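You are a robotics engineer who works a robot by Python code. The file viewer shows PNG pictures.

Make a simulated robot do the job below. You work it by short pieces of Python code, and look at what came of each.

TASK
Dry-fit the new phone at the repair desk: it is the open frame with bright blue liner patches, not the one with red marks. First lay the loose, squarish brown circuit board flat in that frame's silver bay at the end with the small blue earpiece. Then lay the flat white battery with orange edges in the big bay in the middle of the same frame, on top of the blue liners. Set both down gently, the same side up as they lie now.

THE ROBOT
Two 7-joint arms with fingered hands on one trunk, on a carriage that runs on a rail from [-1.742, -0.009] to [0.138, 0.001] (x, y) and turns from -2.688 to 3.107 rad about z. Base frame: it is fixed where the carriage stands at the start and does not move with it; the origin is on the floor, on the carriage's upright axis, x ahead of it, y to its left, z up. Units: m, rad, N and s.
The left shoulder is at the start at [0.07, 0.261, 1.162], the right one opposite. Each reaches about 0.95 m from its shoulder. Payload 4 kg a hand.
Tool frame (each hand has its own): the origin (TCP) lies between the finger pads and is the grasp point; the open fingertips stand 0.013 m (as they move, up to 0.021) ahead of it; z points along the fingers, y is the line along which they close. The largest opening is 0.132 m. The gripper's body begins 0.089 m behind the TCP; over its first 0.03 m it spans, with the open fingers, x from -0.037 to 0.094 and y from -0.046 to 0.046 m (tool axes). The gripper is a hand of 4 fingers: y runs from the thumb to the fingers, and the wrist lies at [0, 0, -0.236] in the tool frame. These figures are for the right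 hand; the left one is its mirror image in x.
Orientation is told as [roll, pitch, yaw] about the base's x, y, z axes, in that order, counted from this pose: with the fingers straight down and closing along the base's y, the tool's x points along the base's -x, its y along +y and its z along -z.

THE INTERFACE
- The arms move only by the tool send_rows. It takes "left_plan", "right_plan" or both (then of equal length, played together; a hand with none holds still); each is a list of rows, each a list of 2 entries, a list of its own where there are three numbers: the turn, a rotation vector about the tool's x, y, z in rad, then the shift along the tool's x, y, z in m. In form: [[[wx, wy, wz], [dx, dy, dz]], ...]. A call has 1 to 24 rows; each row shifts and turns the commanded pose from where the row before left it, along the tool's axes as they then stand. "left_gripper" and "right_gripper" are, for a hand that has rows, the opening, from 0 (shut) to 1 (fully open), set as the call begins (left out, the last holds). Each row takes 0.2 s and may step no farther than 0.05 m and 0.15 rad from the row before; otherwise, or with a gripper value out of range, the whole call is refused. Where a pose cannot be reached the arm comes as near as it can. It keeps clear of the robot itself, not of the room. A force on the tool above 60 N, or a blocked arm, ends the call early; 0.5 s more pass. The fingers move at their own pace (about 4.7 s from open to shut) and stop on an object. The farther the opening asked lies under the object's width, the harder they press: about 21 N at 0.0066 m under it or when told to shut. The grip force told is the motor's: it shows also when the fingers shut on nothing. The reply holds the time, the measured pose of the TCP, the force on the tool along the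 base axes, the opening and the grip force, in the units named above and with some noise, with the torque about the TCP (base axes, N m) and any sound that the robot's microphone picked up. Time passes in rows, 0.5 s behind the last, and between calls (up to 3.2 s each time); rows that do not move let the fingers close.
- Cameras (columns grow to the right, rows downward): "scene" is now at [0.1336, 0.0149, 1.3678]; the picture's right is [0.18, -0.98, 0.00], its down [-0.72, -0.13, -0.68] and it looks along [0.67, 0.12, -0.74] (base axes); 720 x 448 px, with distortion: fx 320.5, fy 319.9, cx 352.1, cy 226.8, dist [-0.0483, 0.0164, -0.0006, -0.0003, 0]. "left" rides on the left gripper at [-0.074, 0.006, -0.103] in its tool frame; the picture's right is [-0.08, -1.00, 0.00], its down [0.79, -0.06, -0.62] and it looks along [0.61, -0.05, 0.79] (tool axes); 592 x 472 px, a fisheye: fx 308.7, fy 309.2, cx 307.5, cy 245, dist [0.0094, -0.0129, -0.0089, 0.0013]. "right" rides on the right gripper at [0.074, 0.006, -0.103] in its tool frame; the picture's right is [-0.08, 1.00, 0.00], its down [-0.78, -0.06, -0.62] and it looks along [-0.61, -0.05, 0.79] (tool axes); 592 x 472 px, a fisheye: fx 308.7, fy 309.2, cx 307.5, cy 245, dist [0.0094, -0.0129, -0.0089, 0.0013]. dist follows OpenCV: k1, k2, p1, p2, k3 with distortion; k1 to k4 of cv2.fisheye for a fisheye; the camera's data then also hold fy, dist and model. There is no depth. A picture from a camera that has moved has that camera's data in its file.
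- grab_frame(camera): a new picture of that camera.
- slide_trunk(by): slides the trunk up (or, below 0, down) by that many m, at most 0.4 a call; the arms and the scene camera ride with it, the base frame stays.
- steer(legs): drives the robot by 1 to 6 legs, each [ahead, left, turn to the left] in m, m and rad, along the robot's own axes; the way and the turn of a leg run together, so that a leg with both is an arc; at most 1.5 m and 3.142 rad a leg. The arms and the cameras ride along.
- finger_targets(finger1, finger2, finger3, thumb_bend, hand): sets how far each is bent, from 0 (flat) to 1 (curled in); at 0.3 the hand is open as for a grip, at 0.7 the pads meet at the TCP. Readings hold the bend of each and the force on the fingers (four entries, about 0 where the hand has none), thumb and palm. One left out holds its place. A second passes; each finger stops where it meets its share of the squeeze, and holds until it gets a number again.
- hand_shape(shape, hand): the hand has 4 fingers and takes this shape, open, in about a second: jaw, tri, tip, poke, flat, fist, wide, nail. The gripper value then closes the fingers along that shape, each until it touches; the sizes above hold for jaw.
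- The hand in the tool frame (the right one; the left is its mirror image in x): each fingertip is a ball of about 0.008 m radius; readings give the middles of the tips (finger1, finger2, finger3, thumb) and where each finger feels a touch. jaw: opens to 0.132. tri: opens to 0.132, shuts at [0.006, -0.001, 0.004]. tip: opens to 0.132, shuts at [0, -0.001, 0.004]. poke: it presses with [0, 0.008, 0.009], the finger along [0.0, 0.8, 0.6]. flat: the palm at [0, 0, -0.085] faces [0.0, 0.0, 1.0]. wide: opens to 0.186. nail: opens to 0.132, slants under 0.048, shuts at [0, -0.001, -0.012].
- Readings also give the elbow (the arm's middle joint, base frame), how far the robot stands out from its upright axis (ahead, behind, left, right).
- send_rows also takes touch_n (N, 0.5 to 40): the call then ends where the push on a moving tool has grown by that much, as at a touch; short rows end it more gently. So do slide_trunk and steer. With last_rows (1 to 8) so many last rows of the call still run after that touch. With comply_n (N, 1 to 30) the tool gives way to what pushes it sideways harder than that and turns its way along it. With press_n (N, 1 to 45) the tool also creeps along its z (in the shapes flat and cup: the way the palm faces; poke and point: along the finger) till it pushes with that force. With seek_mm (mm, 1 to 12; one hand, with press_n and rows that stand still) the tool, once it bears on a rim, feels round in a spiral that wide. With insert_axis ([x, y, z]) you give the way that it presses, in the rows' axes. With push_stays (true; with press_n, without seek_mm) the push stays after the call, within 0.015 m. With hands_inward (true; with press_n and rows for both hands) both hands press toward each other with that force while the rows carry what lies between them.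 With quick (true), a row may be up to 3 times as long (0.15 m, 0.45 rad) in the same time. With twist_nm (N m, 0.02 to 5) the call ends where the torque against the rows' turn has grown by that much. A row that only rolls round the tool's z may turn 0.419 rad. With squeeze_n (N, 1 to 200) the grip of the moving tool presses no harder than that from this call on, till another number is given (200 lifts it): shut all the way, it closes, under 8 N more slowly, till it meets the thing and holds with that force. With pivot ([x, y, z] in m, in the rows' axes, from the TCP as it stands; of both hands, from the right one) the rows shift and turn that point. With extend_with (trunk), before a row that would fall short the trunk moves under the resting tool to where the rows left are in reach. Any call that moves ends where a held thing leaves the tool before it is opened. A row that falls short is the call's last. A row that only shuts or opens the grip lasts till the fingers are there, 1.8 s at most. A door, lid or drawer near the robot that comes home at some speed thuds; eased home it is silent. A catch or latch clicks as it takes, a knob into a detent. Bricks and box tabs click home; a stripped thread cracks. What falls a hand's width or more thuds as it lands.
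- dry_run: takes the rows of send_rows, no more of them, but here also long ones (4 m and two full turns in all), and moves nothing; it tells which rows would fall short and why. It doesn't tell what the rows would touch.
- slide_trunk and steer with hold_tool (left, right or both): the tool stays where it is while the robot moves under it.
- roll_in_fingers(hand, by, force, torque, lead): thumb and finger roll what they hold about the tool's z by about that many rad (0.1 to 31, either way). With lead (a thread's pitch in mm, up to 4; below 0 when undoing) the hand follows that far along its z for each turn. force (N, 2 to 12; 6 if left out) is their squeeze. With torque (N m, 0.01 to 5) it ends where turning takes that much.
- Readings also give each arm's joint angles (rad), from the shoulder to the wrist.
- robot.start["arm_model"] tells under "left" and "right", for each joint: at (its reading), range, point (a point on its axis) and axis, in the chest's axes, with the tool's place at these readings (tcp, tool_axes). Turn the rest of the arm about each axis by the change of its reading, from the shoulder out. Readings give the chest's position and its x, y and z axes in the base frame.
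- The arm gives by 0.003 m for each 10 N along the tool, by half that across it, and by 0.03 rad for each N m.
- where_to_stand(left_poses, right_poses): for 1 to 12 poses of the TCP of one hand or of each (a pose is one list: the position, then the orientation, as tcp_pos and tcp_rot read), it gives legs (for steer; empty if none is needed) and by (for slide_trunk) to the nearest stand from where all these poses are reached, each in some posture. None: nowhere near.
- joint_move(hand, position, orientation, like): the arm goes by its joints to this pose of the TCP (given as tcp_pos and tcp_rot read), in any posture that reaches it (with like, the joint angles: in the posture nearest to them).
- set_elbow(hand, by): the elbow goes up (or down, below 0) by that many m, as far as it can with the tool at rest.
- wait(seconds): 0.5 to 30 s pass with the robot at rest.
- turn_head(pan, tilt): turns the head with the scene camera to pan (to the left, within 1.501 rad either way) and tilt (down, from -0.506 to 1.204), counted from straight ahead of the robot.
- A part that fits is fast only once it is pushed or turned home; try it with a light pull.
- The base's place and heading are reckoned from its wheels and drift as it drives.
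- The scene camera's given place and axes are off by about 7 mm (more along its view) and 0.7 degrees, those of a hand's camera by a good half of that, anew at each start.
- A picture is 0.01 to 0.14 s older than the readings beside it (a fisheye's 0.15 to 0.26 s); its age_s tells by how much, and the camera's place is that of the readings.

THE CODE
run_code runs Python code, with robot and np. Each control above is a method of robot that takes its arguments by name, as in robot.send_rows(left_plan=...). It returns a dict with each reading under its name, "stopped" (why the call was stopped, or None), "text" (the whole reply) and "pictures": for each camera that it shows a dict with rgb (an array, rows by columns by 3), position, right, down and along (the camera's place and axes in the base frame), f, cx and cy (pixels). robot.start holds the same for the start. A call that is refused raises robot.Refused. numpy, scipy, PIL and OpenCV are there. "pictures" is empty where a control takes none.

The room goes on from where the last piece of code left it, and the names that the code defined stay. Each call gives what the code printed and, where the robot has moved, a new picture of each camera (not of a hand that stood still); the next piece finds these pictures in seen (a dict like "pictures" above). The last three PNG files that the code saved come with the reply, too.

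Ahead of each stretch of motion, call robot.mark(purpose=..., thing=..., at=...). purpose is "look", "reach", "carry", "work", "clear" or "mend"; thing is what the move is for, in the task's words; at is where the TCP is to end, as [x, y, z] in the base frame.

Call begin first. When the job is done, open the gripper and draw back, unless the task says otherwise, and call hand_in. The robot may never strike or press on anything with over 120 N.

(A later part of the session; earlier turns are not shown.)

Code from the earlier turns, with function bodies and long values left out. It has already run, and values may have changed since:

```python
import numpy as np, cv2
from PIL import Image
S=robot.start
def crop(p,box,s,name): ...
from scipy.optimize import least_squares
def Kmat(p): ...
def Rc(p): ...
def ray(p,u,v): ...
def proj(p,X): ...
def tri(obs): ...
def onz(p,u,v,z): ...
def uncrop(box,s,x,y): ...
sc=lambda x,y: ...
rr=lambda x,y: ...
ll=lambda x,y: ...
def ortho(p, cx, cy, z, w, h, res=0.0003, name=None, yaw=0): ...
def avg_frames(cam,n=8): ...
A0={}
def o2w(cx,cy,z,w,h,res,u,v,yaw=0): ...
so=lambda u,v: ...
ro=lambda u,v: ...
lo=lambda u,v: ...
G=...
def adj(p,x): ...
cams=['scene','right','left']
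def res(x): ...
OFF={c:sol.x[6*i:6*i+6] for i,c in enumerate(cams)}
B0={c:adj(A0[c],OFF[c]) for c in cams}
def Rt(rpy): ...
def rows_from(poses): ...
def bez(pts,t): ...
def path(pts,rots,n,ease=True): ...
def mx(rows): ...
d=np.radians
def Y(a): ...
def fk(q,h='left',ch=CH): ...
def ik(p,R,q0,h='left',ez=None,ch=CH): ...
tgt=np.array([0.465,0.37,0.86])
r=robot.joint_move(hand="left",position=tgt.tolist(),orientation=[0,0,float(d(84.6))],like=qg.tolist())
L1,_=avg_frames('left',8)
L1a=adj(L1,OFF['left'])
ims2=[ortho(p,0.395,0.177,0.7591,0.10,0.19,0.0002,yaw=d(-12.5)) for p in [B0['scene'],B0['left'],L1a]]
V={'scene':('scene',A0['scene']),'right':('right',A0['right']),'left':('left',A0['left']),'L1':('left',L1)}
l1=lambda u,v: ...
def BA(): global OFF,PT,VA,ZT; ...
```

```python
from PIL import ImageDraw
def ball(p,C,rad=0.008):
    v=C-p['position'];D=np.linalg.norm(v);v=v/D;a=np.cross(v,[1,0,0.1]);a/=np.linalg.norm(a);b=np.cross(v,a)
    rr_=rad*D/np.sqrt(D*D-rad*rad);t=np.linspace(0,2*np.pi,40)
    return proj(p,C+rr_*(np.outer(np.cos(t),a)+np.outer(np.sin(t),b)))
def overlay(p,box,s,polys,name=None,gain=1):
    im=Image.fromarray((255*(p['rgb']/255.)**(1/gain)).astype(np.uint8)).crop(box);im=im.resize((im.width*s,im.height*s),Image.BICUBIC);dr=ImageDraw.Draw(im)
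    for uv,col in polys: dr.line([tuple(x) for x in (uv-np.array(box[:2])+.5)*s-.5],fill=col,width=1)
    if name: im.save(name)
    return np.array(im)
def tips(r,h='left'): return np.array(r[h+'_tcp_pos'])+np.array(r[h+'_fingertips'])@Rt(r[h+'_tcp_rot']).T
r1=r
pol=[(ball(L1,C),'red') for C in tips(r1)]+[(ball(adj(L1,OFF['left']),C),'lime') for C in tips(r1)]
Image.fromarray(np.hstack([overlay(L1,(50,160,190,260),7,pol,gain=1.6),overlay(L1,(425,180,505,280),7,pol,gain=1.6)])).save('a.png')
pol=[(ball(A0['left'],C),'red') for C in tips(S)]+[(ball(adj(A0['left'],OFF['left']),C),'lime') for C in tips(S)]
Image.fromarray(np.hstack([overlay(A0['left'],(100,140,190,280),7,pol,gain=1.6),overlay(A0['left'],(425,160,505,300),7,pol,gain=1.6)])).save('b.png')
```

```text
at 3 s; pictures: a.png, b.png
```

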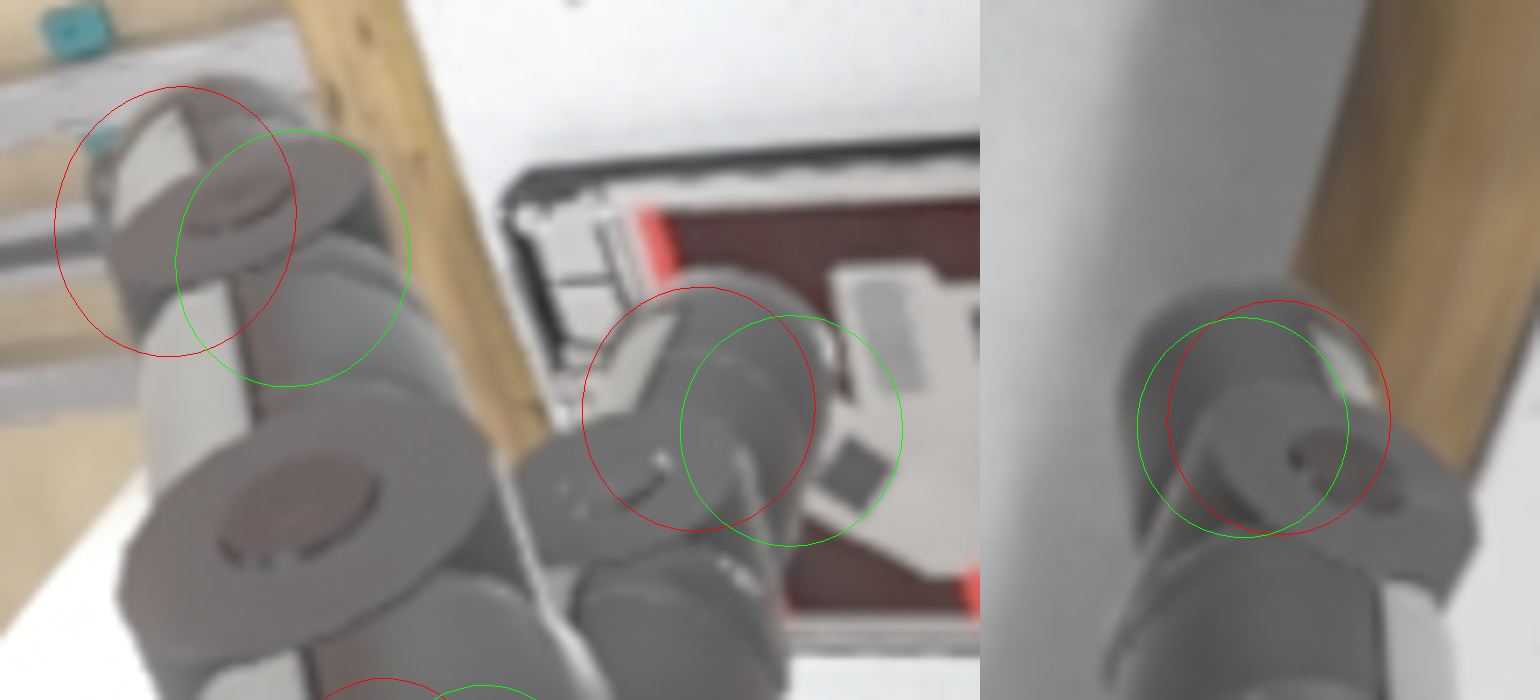

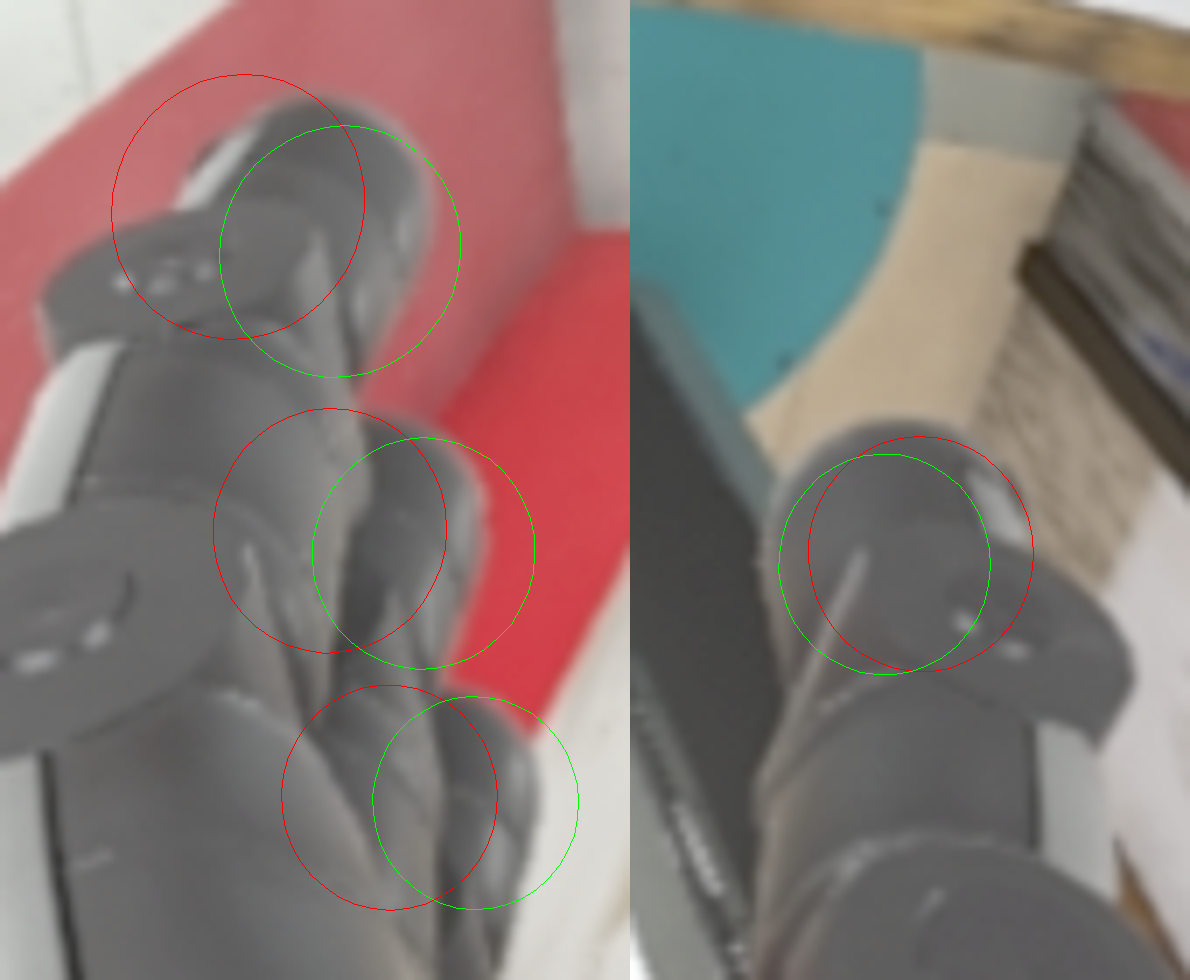

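```python
TP=[]
for C,uv in zip(tips(S),[uncrop((100,140),7,307,227),uncrop((100,140),7,374,534),uncrop((100,140),7,435,800),uncrop((425,160),7,267,550)]): TP.append(('left',C,np.array(uv)))
TP.append(('L1',tips(r1)[0],np.array(uncrop((50,160),7,210,208))))
FS={c:0. for c in cams}
def adjf(p,x,fs):
    q=adj(p,x);q['f']=p['f']*(1+fs);q['fy']=p['fy']*(1+fs);return q
def cal(p,c='left'): return adjf(p,OFF[c],FS[c])
ZPRI=None
def BA(show=True):
    global OFF,PT,ZT,VA,FS
    names=list(G);vs=list(V);nv=len(vs);o=22
    X0=np.array([tri([(V[c][1],*uv) for c,uv in G[k]])[0] for k in names])
    def v0(x,v):
        j=cams.index(V[v][0]);return adjf(V[v][1],x[6*j:][:6],x[19+j])
    def views(x): return {v:adj(v0(x,v),x[o+6*i:o+6+6*i]) for i,v in enumerate(vs)}
    ob={v:([j for j,k in enumerate(names) for c,uv in G[k] if c==v],np.array([uv for k in names for c,uv in G[k] if c==v])) for v in vs}
    tj=[j for j,k in enumerate(names) if k.startswith('t_')]
    def res(x):
        C=views(x);X=x[o+6*nv:].reshape(-1,3);r=[]
        for v in vs:
            if len(ob[v][0]): r+=list(((proj(C[v],X[ob[v][0]])-ob[v][1])/0.35).ravel())
        r+=list((X[tj,2]-x[18])/0.0004)
        for v,Cc,uv in TP: r+=list((proj(v0(x,v),Cc)[0]-uv)/1.5)
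        for i,s in enumerate([1,.55,.55]): r+=list(x[6*i:6*i+3]/(np.array([.004,.004,.008])*s))+list(x[6*i+3:6*i+6]/(0.008*s))
        r+=list(x[19:22]/0.004)
        if ZPRI: r.append((x[18]-ZPRI)/0.0005)
        for i in range(nv): r+=list(x[o+6*i:o+3+6*i]/0.001)+list(x[o+3+6*i:o+6+6*i]/0.003)
        return np.array(r)
    s=least_squares(res,np.r_[np.zeros(18),0.755,np.zeros(3+6*nv),X0.ravel()])
    cov=np.linalg.inv(s.jac.T@s.jac);sd=np.sqrt(np.diag(cov))
    OFF={c:s.x[6*i:6*i+6] for i,c in enumerate(cams)};ZT=s.x[18];VA=views(s.x);FS=dict(zip(cams,s.x[19:22]))
    PT=dict(zip(names,s.x[o+6*nv:].reshape(-1,3)))
    print('cost',s.cost,len(s.fun),'zt',ZT,sd[18],FS);print(s.x[:18].reshape(3,6));print(s.x[o:o+6*nv].reshape(-1,6))
    print([ (proj(v0(s.x,v),Cc)[0]-uv).round(1) for v,Cc,uv in TP])
    if show:
        for k in names: print(k,PT[k],[round(float(np.linalg.norm(proj(VA[c],PT[k])[0]-uv)),1) for c,uv in G[k]])
BA()
ortho(VA['L1'],0.49,0.372,ZT+0.0015,0.12,0.12,0.00012,'c.png',yaw=d(-5.4))
```

```text
cost 32.62433790154458 225 zt 0.7558619244752586 0.0018783907267525045 {'scene': np.float64(-0.001515052145477538), 'right': np.float64(-0.002291910840541612), 'left': np.float64(-0.00596876771470677)}
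[[-0.0009  0.0031 -0.0031  0.0004 -0.0045  0.0067]
 [-0.      0.0007  0.0042  0.0013  0.0028 -0.0016]
 [-0.001  -0.0005 -0.0041 -0.0064  0.0006  0.001 ]]
[[-0.0001  0.0002 -0.      0.0001 -0.0006  0.0009]
 [-0.      0.0001  0.0002  0.0006  0.0013 -0.0008]
 [ 0.0009 -0.0005 -0.0003  0.0024  0.0042 -0.0037]
 [-0.0007 -0.0005 -0.0007 -0.005  -0.0043  0.0057]]
[array([-2.8, -1. ]), array([ 0.2, -0.2]), array([-0.5, -1.3]), array([ 0.1, -0.1]), array([3.3, 3.2])]
t_spot1 [0.4836 0.2662 0.756 ] [0.2, 0.2, 0.2, 0.2]
t_spot2 [0.4571 0.2319 0.7558] [0.2, 0.1, 0.1, 0.1]
t_spot3 [0.4374 0.2603 0.7561] [0.1, 0.3, 0.2, 0.3]
t_blue [0.3465 0.1224 0.7558] [0.1, 0.0, 0.1]
t_grey [0.372  0.0847 0.7558] [0.1, 0.3, 0.2]
t_s4 [0.4095 0.1022 0.7557] [0.2, 0.1, 0.2]
t_s5 [0.3193 0.3722 0.7559] [0.3, 0.3, 0.2]
t_s6 [0.3546 0.4465 0.7559] [0.2, 0.3, 0.3]
ear [0.4668 0.1505 0.7612] [0.2, 0.3, 0.2, 0.2]
dotb [0.4548 0.1855 0.758 ] [0.0, 0.2, 0.1, 0.1]
dotr [0.4343 0.3305 0.7575] [0.1, 0.1, 0.0, 0.1]
dotr2 [0.4183 0.2894 0.7579] [0.0, 0.2, 0.3, 0.1]
dotb2 [0.4312 0.1481 0.7577] [0.2, 0.1, 0.0]
sim [0.4423 0.3586 0.7565] [0.2, 0.2, 0.1, 0.1]
pad [0.5075 0.3754 0.7584] [0.2, 0.1, 0.0]
bc1 [0.523  0.4035 0.7581] [0.2, 0.1, 0.1]
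bc2 [0.5164 0.3324 0.7568] [0.3, 0.1, 0.1]
sq1 [0.3944 0.2977 0.7584] [0.1, 0.1, 0.1]
sq2 [0.3398 0.3045 0.7581] [0.1, 0.1, 0.0]
tipb [0.3804 0.1827 0.7578] [0.3, 0.1, 0.2]
batt [0.6223 0.3597 0.8285] [0.6, 0.5, 0.2]
flex [0.7845 0.0827 0.8321] [0.1, 0.0]
batt2 [0.6325 0.2951 0.8292] [0.2, 0.1]
t_s7 [0.5282 0.3472 0.7556] [0.5, 0.2]
t_s8 [0.4726 0.2394 0.7558] [0.1, 0.1, 0.1]
at 3 s; pictures: c.png
```

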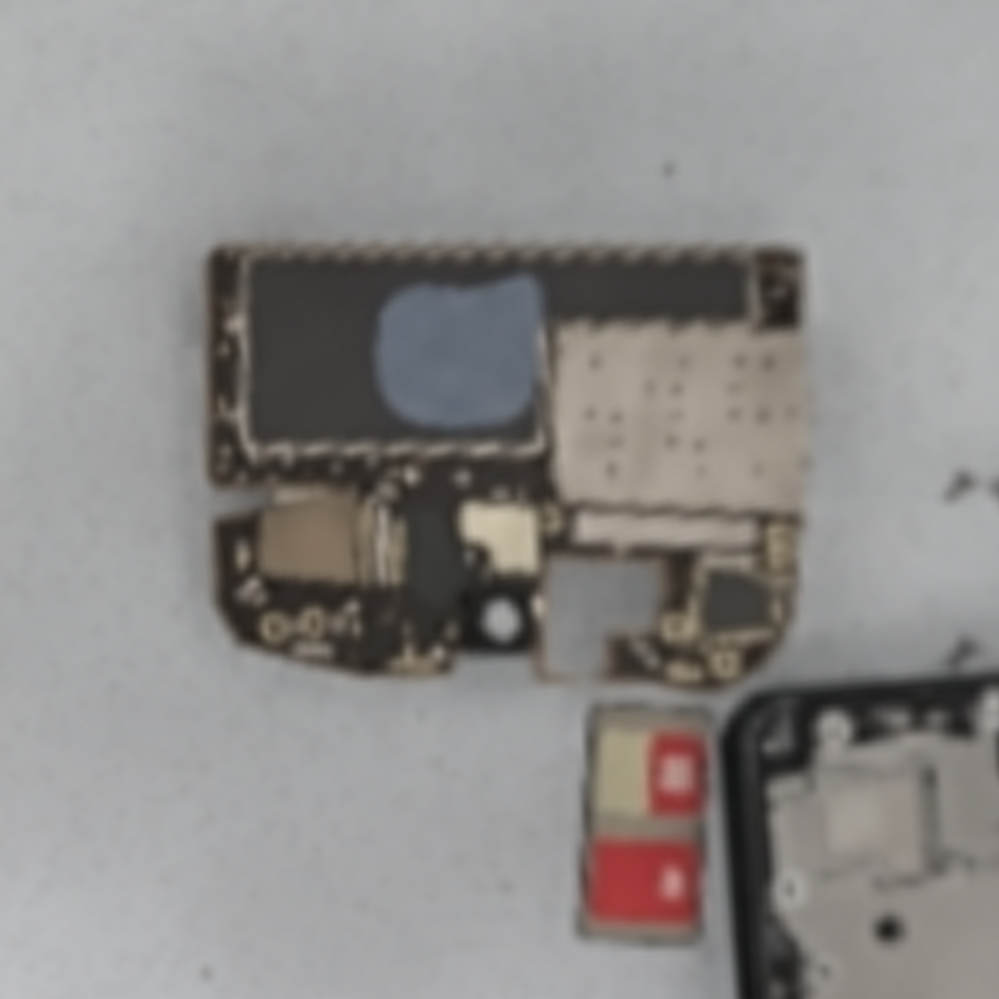

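```python
CUR=[tgt.copy(),np.array([0,0,d(84.6)])]
def brief(r): print({k:r[k] for k in ['t','stopped','left_tcp_pos','left_tcp_rot','left_wrist_force','left_ft_torque','left_gripper_width','left_grip_force','left_finger forces','left_fingertips','left_bend','left_joint angles']})
def go(pts,rots,n,tail=0,ease=True,**kw):
    rows=path([CUR[0]]+list(pts),[CUR[1]]+list(rots),n,ease)+[[[0,0,0],[0,0,0]]]*tail
    r=robot.send_rows(left_plan=rows,**kw)
    CUR[0]=np.array(pts[-1],float);CUR[1]=np.array(rots[-1],float)
    brief(r);return r
r2=go([[0.485,0.371,0.835],[0.4935,0.372,0.79]],[[0,0,d(84.6)]],13,left_gripper=0.062/0.132)
L2,_=avg_frames('left',8)
pol=[(ball(cal(L2),C),'lime') for C in tips(r2)]
overlay(L2,(130,90,470,350),4,pol,'a.png',gain=1.3)
ortho(cal(L2),0.49,0.372,ZT+0.0015,0.12,0.12,0.00012,'c.png',yaw=d(-5.4));
```

```text
{'t': 6.3, 'stopped': None, 'left_tcp_pos': [0.4944, 0.3725, 0.7901], 'left_tcp_rot': [0.006, 0.005, 1.477], 'left_wrist_force': [-0.2, -0.3, -0.3], 'left_ft_torque': [0.01, -0.02, 0.01], 'left_gripper_width': 0.0619, 'left_grip_force': 0.0, 'left_finger forces': [0.0, 0.0, 0.1, 0.0, 0.0, 0.1], 'left_fingertips': [[-0.022, 0.1029, -0.0116], [-0.0006, 0.0389, -0.0012], [0.0227, 0.1028, -0.012], [0.0005, -0.0412, -0.002]], 'left_bend': [0.01, 0.53, 0.01, 0.42], 'left_joint angles': [1.063, 1.114, -1.279, 1.717, -1.805, 1.438, 0.492]}
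at 6 s; pictures: scene, left, a.png, c.png
```

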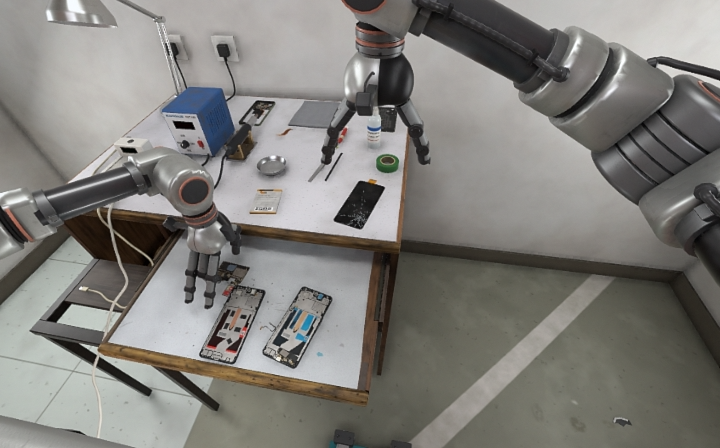

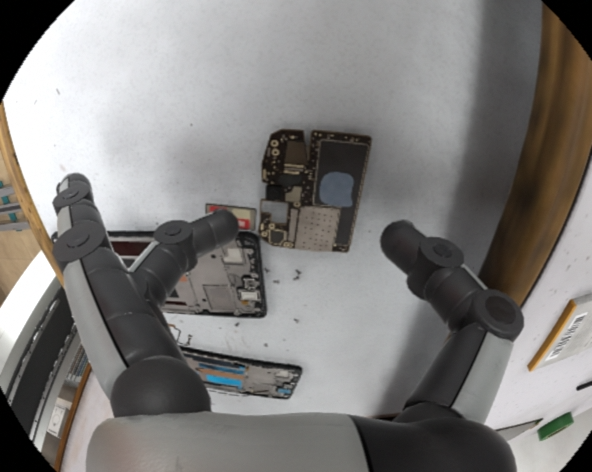

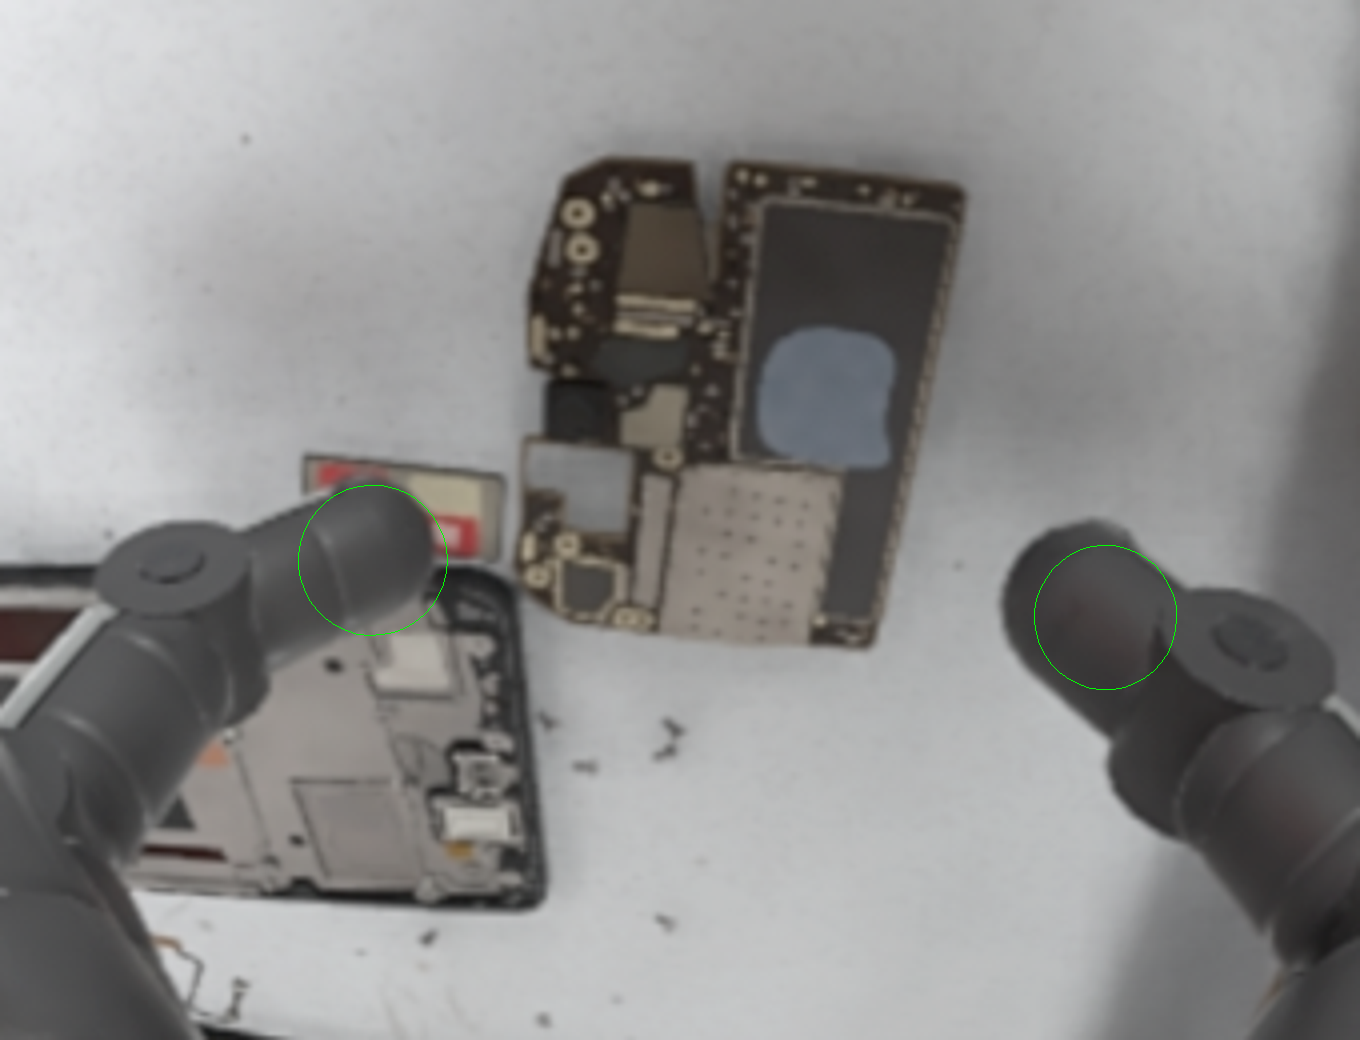

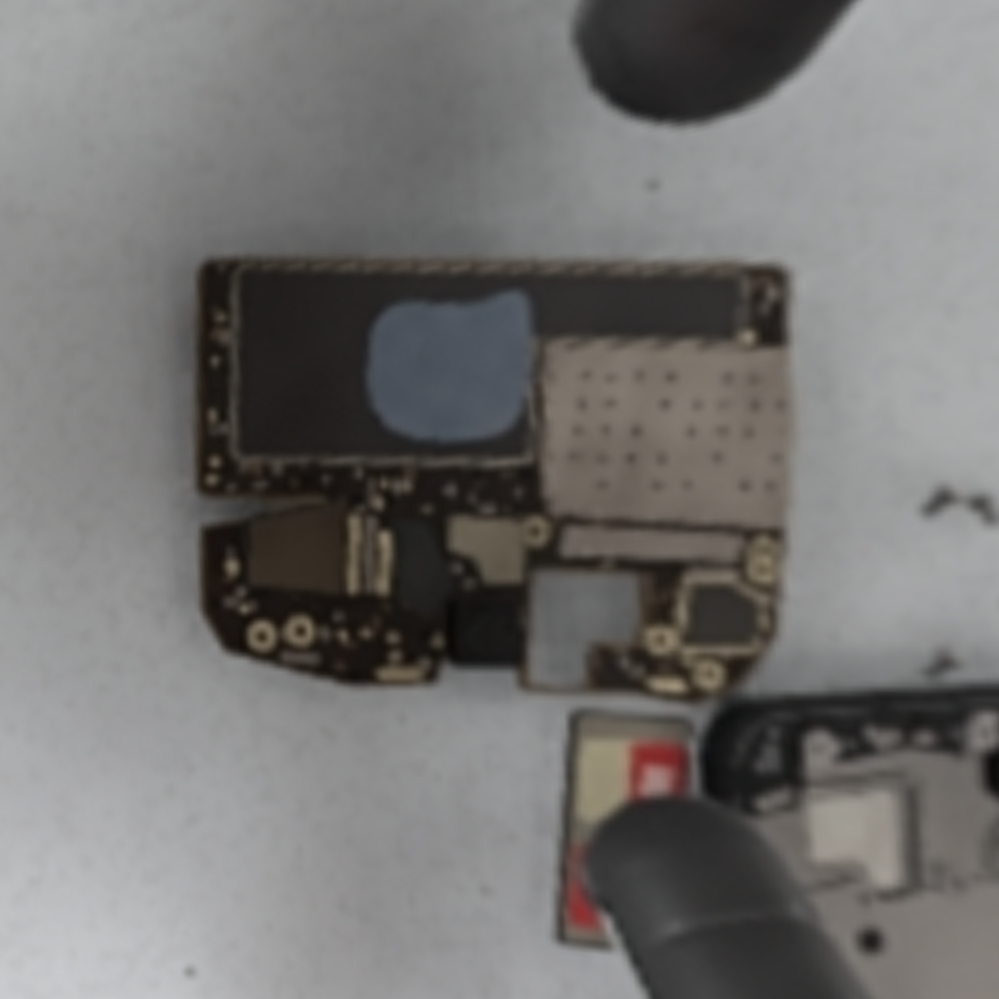

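```python
def on_tool_x(p,r,u,v,x):
    R=Rt(r['left_tcp_rot']);o,dd=ray(p,u,v);o=R.T@(o-r['left_tcp_pos']);dd=R.T@dd
    P=o+dd*(x-o[0])/dd[0];return P,R@P+r['left_tcp_pos']
for uv,x in [((498,309),-0.011),((524,322),-0.009),((514,345),0),((442,250),-0.01),((172,231),-0.009)]: print(uv,*on_tool_x(cal(L2),r2,*uv,x))
pol=lambda p:[(proj(p,np.c_[np.full(30,x),np.linspace(0.2,0.5,30),np.full(30,z)]),c) for x,z,c in [(0.572,0.826,'red'),(0.572,0.804,'lime'),(0.587,0.826,'blue')]]
Image.fromarray(np.hstack([overlay(L1,(430,0,592,330),3,pol(VA['L1'])),overlay(L2,(430,0,592,330),3,pol(cal(L2)))])).save('a.png')
Image.fromarray(np.vstack([overlay(A0['right'],(380,90,592,170),5,pol(VA['right'])),overlay(A0['scene'],(130,195,342,275),5,pol(VA['scene']))])).save('b.png')
crop(seen['scene'],(160,200,290,320),8,'c.png')
```

```text
(498, 309) [-0.011  -0.0604 -0.0498] [0.5559 0.378  0.8395]
(524, 322) [-0.009  -0.0719 -0.0547] [0.5672 0.375  0.8443]
(514, 345) [ 0.     -0.0715 -0.0581] [0.566  0.3661 0.8477]
(442, 250) [-0.01   -0.0494 -0.0182] [0.5446 0.3779 0.808 ]
(172, 231) [-0.009   0.0557 -0.0152] [0.4399 0.3867 0.8056]
at 6 s; pictures: a.png, b.png, c.png
```

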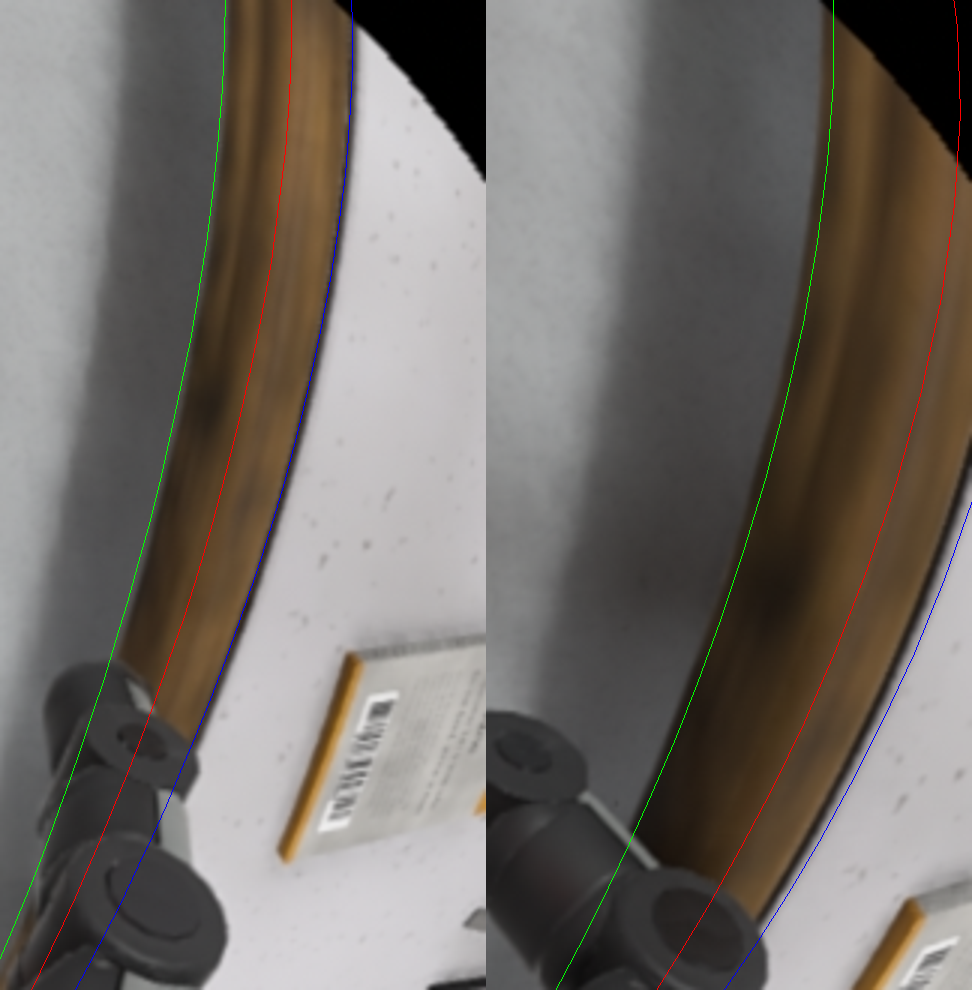

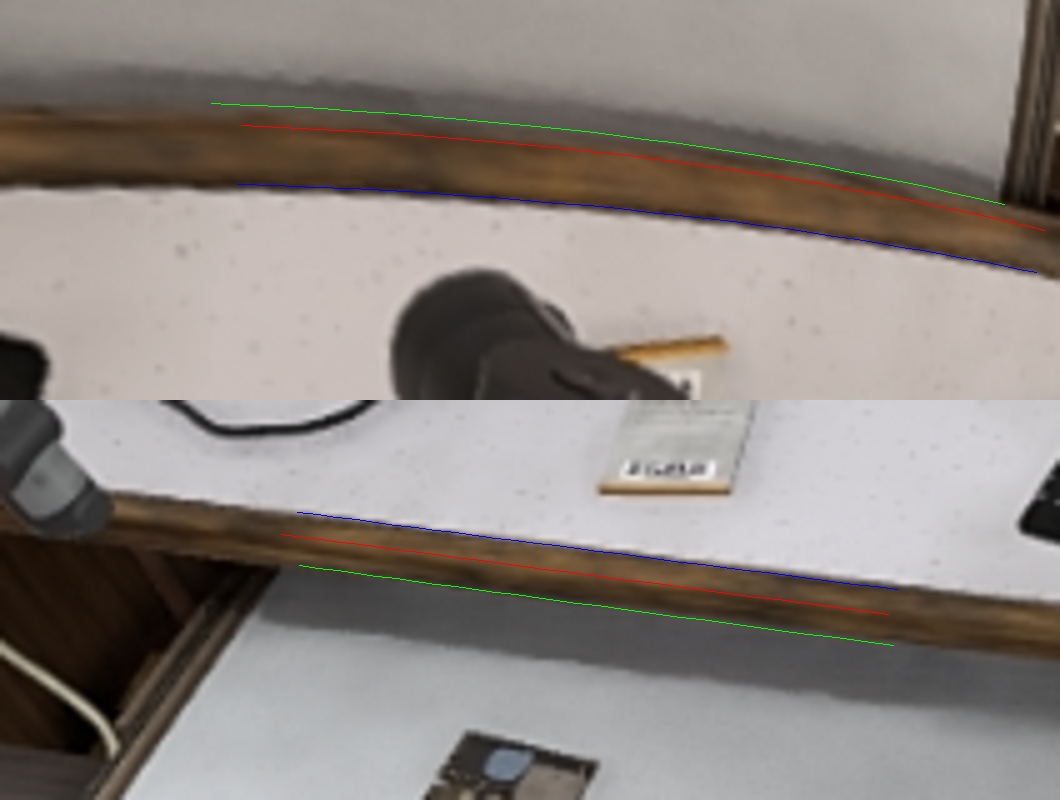

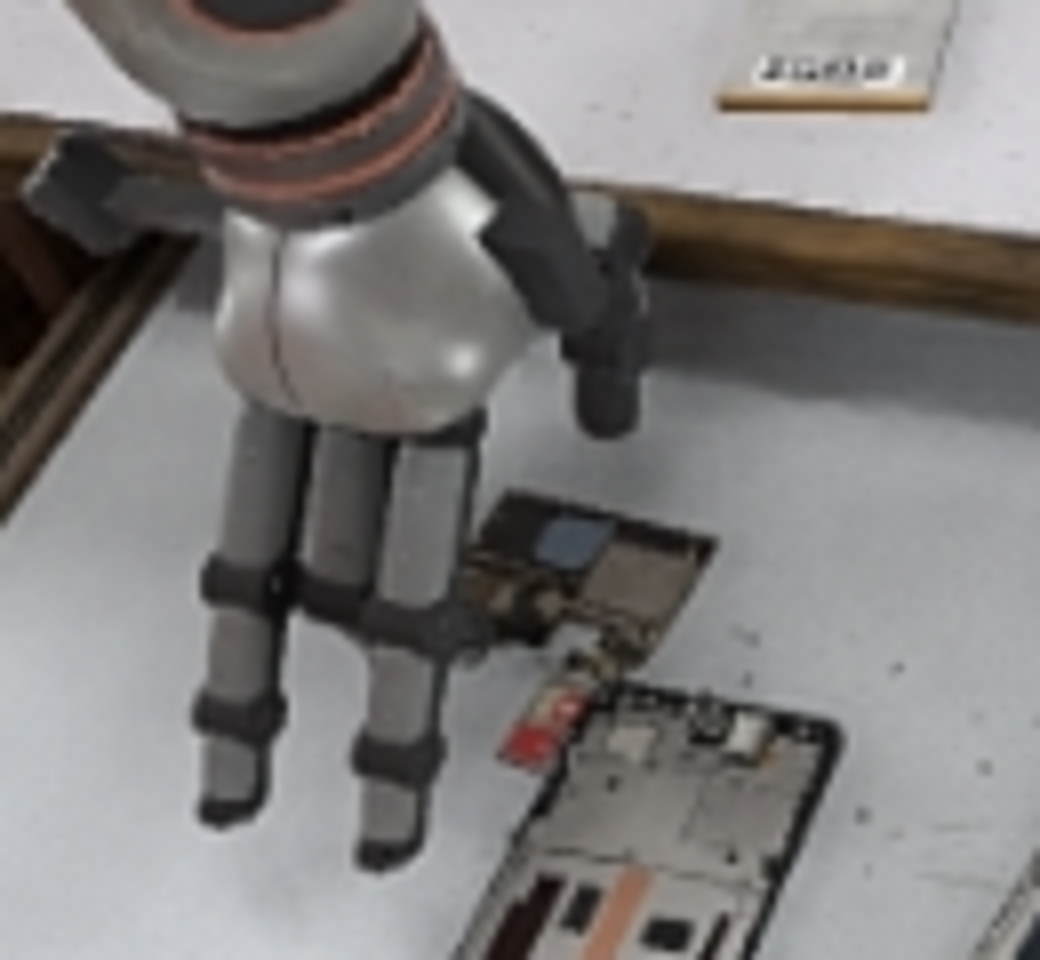

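```python
r3=go([[0.4927,0.373,0.770]],[[0,0,d(84.4)]],5,left_gripper=0.052/0.132,touch_n=3)
L3,_=avg_frames('left',8)
pol=[(ball(cal(L3),C),'lime') for C in tips(r3)]
overlay(L3,(130,90,470,350),4,pol,'a.png',gain=1.3)
ortho(cal(L3),0.49,0.372,ZT+0.0015,0.12,0.12,0.00012,'c.png',yaw=d(-5.4));print(tips(r3))
```

```text
{'t': 7.8, 'stopped': None, 'left_tcp_pos': [0.492, 0.373, 0.7702], 'left_tcp_rot': [0.004, 0.006, 1.477], 'left_wrist_force': [0.4, 0.2, 0.1], 'left_ft_torque': [-0.03, 0.01, 0.01], 'left_gripper_width': 0.051, 'left_grip_force': 0.1, 'left_finger forces': [0.1, 0.1, 0.0, 0.1, 0.0, 0.0], 'left_fingertips': [[-0.0229, 0.1036, -0.0139], [0.0002, 0.0336, -0.0084], [0.0233, 0.1024, -0.0119], [-0.0002, -0.0355, -0.0105]], 'left_bend': [0.0, 0.57, 0.01, 0.42], 'left_joint angles': [1.033, 1.107, -1.288, 1.698, -1.824, 1.401, 0.487]}
[[0.3911 0.4056 0.7844]
 [0.4586 0.376  0.7787]
 [0.3879 0.3595 0.7826]
 [0.5274 0.3699 0.7806]]
at 8 s; pictures: scene, left, a.png, c.png
```

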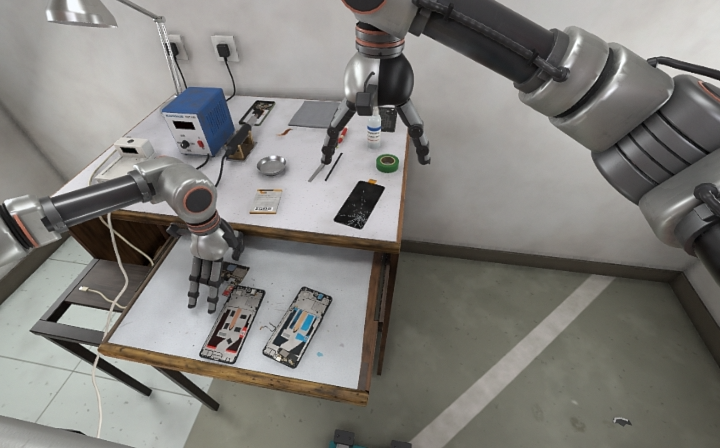

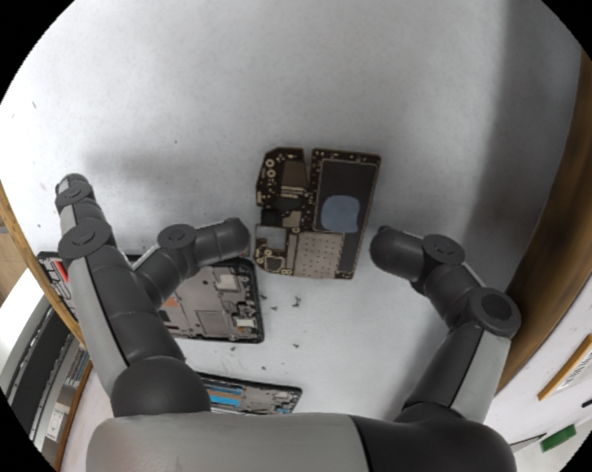

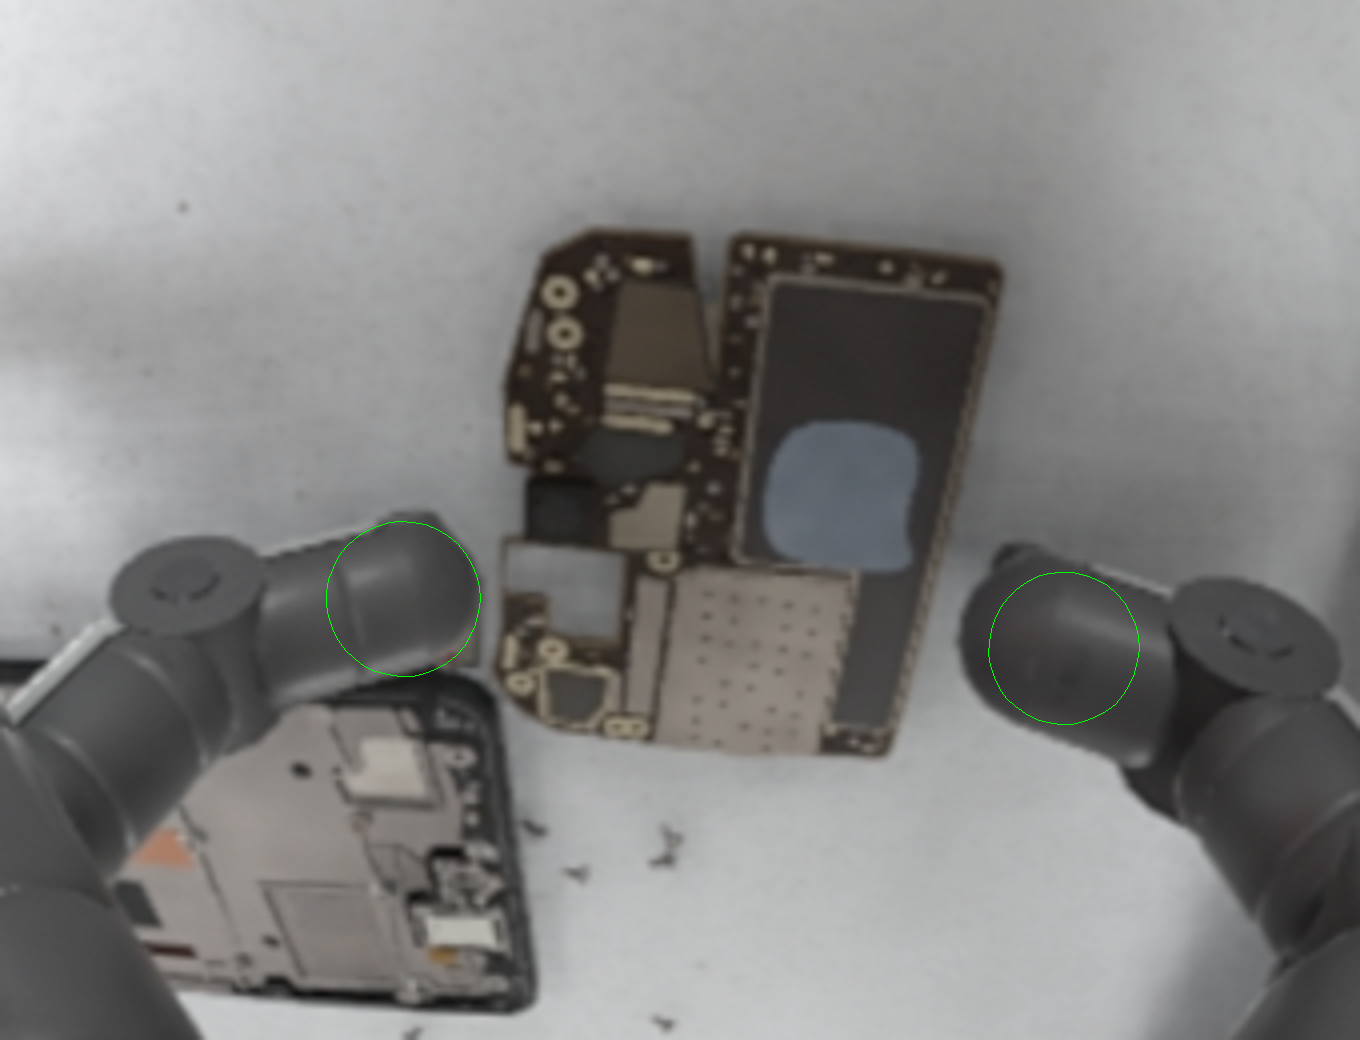

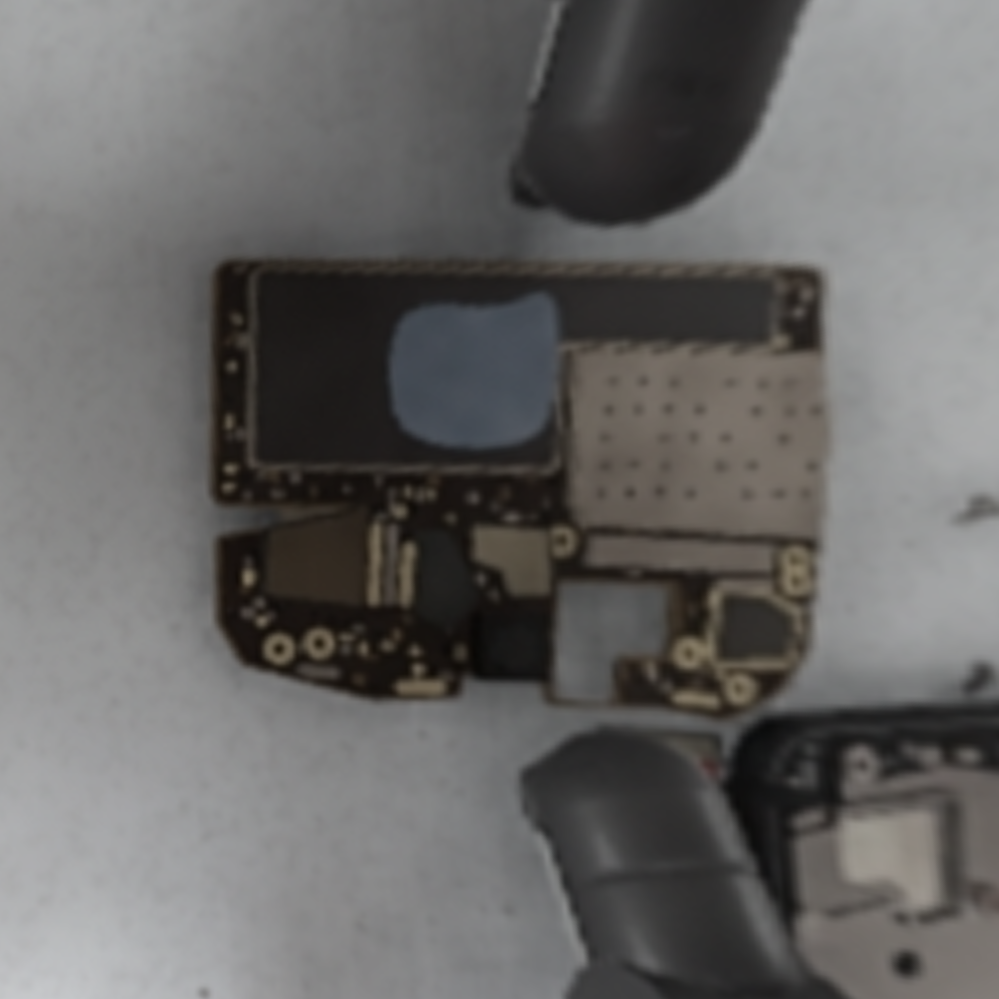

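```python
V['L2']=('left',L2);V['L3']=('left',L3)
u2=lambda x,y:('L2',np.array(uncrop((130,90),4,x,y)))
u3=lambda x,y:('L3',np.array(uncrop((130,90),4,x,y)))
u1=lambda x,y:('L1',np.array(uncrop((250,85),7,x,y)))
G['dotr']+=[u2(333,665),u3(301,770)]
G['dotr2']+=[u2(296,840),u3(271,941)]
G['t_spot1']+=[u2(665,922),u3(662,1022)]
G['t_spot2']+=[u2(543,1019)]
G['t_spot3']+=[u2(428,938)]
G['t_s7']+=[u2(958,565)]
G['t_s9']=[u1(127,52),u2(245,139),u3(183,207)]
G['ring1']=[u1(554,163),u2(577,213),u3(560,292)]
G['ring2']=[u1(557,207),u2(581,249),u3(564,333)]
G['ring3']=[u1(509,605),u2(567,545),u3(552,650)]
G['ring4']=[u1(464,648),u2(538,576),u3(521,683)]
G['ring5']=[u1(647,481),u2(667,457),u3(663,560)]
TP+= [('L2',tips(r2)[1],np.array(uncrop((130,90),4,363,556)))]
TP+= [('L3',tips(r3)[1],np.array(uncrop((130,90),4,404,598)))]
BA()
ortho(cal(L3),0.49,0.372,ZT+0.0015,0.12,0.12,0.00012,'c.png',yaw=d(-5.4))
for uv in [(436,517),(1000,548)]: print(on_tool_x(cal(L3),r3,*uncrop((130,90),4,*uv),-0.004))
```

```text
cost 47.38736181474276 296 zt 0.756191976513255 0.0012136045620282038 {'scene': np.float64(-0.0012305562519463902), 'right': np.float64(-0.0014664701948834454), 'left': np.float64(-0.0035671932845475047)}
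[[-0.002   0.004  -0.0023  0.     -0.0045  0.0085]
 [ 0.0006 -0.0001  0.0036  0.0025  0.0025 -0.0006]
 [-0.0007 -0.0001 -0.0044 -0.0039  0.0006 -0.0006]]
[[-0.0001  0.0003 -0.      0.     -0.0006  0.0012]
 [ 0.0001 -0.      0.0002  0.0012  0.0012 -0.0003]
 [ 0.0006 -0.0001 -0.0002  0.0008  0.0025 -0.0021]
 [-0.0012 -0.001  -0.0011 -0.0067 -0.0076  0.0079]
 [-0.      0.0016 -0.0007  0.0008  0.0023 -0.0031]
 [ 0.001  -0.0008  0.0013  0.0029  0.0036 -0.0024]]
[array([-3.1, -1.4]), array([-0.2, -0.5]), array([-1.1, -1.5]), array([-0.3,  0. ]), array([3. , 2.6]), array([1.9, 0.8]), array([-0.8, -0. ])]
t_spot1 [0.4823 0.2669 0.7564] [0.2, 0.1, 0.1, 0.3, 0.0, 0.2]
t_spot2 [0.4558 0.2328 0.7563] [0.2, 0.2, 0.1, 0.2, 0.3]
t_spot3 [0.4363 0.261  0.7566] [0.1, 0.3, 0.3, 0.1, 0.3]
t_blue [0.3454 0.1237 0.7561] [0.1, 0.0, 0.1]
t_grey [0.3708 0.0861 0.7561] [0.0, 0.2, 0.2]
t_s4 [0.4082 0.1035 0.756 ] [0.2, 0.1, 0.2]
t_s5 [0.3186 0.3729 0.7563] [0.2, 0.3, 0.2]
t_s6 [0.354  0.4471 0.7563] [0.2, 0.3, 0.2]
ear [0.4655 0.1515 0.7613] [0.2, 0.3, 0.2, 0.2]
dotb [0.4535 0.1865 0.7583] [0.0, 0.2, 0.1, 0.1]
dotr [0.4334 0.3311 0.758 ] [0.0, 0.1, 0.1, 0.0, 0.1, 0.1]
dotr2 [0.4173 0.2902 0.7582] [0.0, 0.2, 0.3, 0.1, 0.2, 0.1]
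dotb2 [0.4299 0.1492 0.7579] [0.2, 0.1, 0.0]
sim [0.4415 0.3592 0.7569] [0.3, 0.2, 0.1, 0.1]
pad [0.5066 0.3758 0.7588] [0.2, 0.1, 0.0]
bc1 [0.5221 0.4038 0.7585] [0.2, 0.1, 0.1]
bc2 [0.5153 0.3329 0.7572] [0.3, 0.1, 0.1]
sq1 [0.3935 0.2984 0.7588] [0.1, 0.1, 0.1]
sq2 [0.339  0.3053 0.7585] [0.1, 0.1, 0.1]
tipb [0.3793 0.1838 0.7581] [0.3, 0.1, 0.2]
batt [0.6211 0.3599 0.8286] [0.6, 0.5, 0.2]
flex [0.7831 0.0833 0.8311] [0.1, 0.1]
batt2 [0.6311 0.2954 0.8292] [0.2, 0.1]
t_s7 [0.5271 0.3477 0.7559] [0.5, 0.2, 0.0]
t_s8 [0.4714 0.2402 0.7562] [0.1, 0.1, 0.1]
t_s9 [0.436  0.4127 0.7559] [0.5, 0.3, 0.2]
ring1 [0.4764 0.4002 0.756 ] [0.1, 0.1, 0.1]
ring2 [0.4767 0.3959 0.7571] [0.1, 0.0, 0.0]
ring3 [0.4718 0.3523 0.757 ] [0.3, 0.0, 0.2]
ring4 [0.4672 0.3472 0.7575] [0.1, 0.1, 0.1]
ring5 [0.4862 0.3666 0.7577] [0.1, 0.1, 0.1]
(array([-0.004 ,  0.0313,  0.0006]), array([0.4612, 0.3799, 0.7697]))
(array([-0.004 , -0.0302,  0.0018]), array([0.5224, 0.3741, 0.7683]))
at 8 s; pictures: c.png
```

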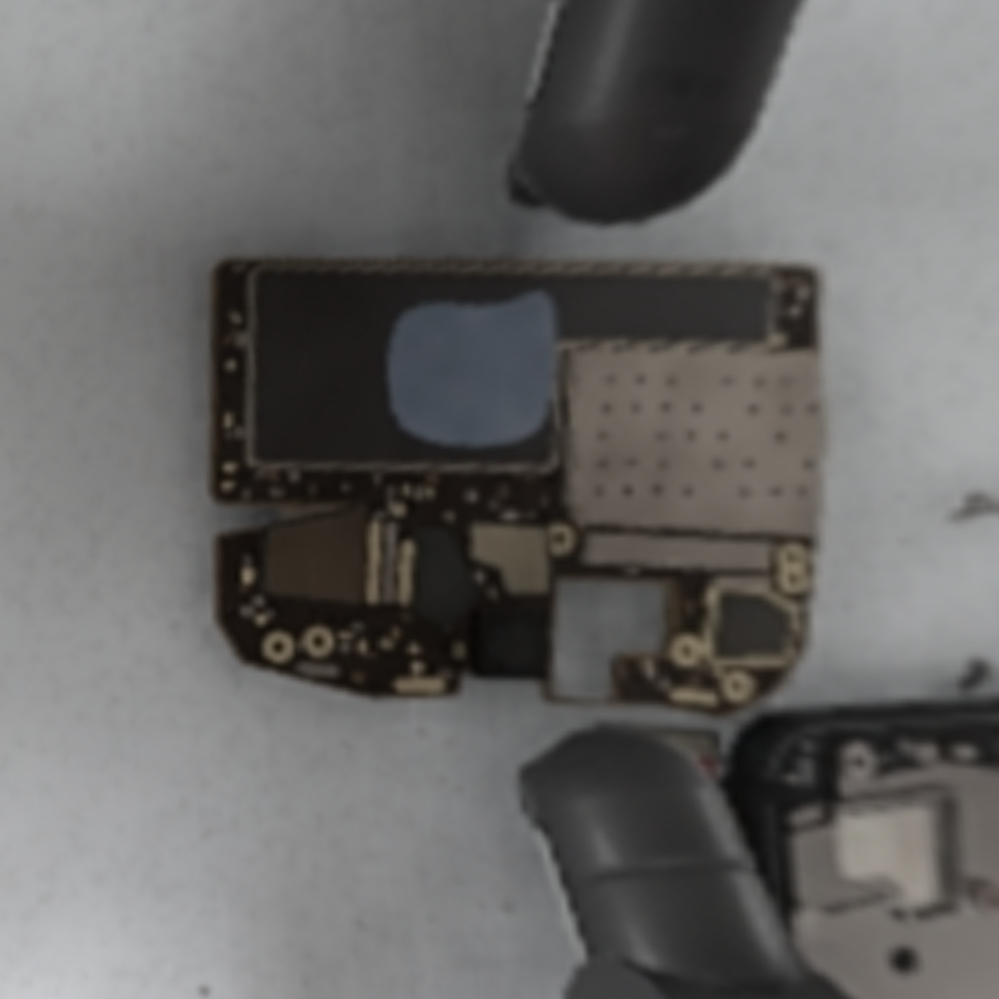

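```python
r4=go([[0.4932,0.3722,0.7605]],[[0,0,d(84.3)]],4,left_gripper=0.048/0.132,touch_n=3)
Z=[[[0,0,0],[0,0,0]]]
r5=robot.send_rows(left_plan=Z*5,press_n=3);brief(r5)
L4,_=avg_frames('left',8)
overlay(L4,(130,90,470,350),4,[],'a.png',gain=1.3);print(r5['text'][:400])
```

```text
{'t': 9.1, 'stopped': None, 'left_tcp_pos': [0.4937, 0.372, 0.7607], 'left_tcp_rot': [-0.004, 0.003, 1.469], 'left_wrist_force': [0.1, 0.3, -0.6], 'left_ft_torque': [0.03, 0.02, 0.02], 'left_gripper_width': 0.049, 'left_grip_force': 0.1, 'left_finger forces': [0.1, 0.1, 0.1, 0.1, 0.0, 0.0], 'left_fingertips': [[-0.0233, 0.102, -0.0129], [0.0002, 0.0314, -0.0113], [0.0232, 0.1016, -0.0111], [0.0002, -0.0333, -0.0118]], 'left_bend': [0.02, 0.59, 0.02, 0.42], 'left_joint angles': [1.021, 1.1, -1.293, 1.691, -1.84, 1.381, 0.48]}
{'t': 10.4, 'stopped': None, 'left_tcp_pos': [0.4934, 0.3718, 0.7579], 'left_tcp_rot': [-0.002, 0.002, 1.469], 'left_wrist_force': [-0.3, 1.7, 3.2], 'left_ft_torque': [-0.01, 0.05, -0.03], 'left_gripper_width': 0.0483, 'left_grip_force': 0.1, 'left_finger forces': [0.0, 2.3, 0.0, 0.1, 0.5, 0.0], 'left_fingertips': [[-0.0233, 0.102, -0.0129], [0.0002, 0.0314, -0.0113], [0.0233, 0.1035, -0.0114], [0.0002, -0.0333, -0.0118]], 'left_bend': [0.02, 0.59, 0.01, 0.42], 'left_joint angles': [1.016, 1.096, -1.295, 1.684, -1.843, 1.374, 0.478]}
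t: 10.4
left_tcp_pos: [0.4934, 0.3718, 0.7579]
left_tcp_rot: [-0.002, 0.002, 1.469]
left_wrist_force: [-0.3, 1.7, 3.2]
left_mean force: [0.24, -0.26, 1.01]
left_ft_torque: [-0.01, 0.05, -0.03]
left_gripper_width: 0.0483
left_grip_force: 0.1
left_shape: nail
left_bend: [0.02, 0.59, 0.01, 0.42]
left_finger forces: [0.0, 2.3, 0.0, 0.1, 0.5, 0.0]
left_fingertips: [[-0.0233, 0.102, -0.0129], [0.0002, 0
at 10 s; pictures: scene, left, a.png
```

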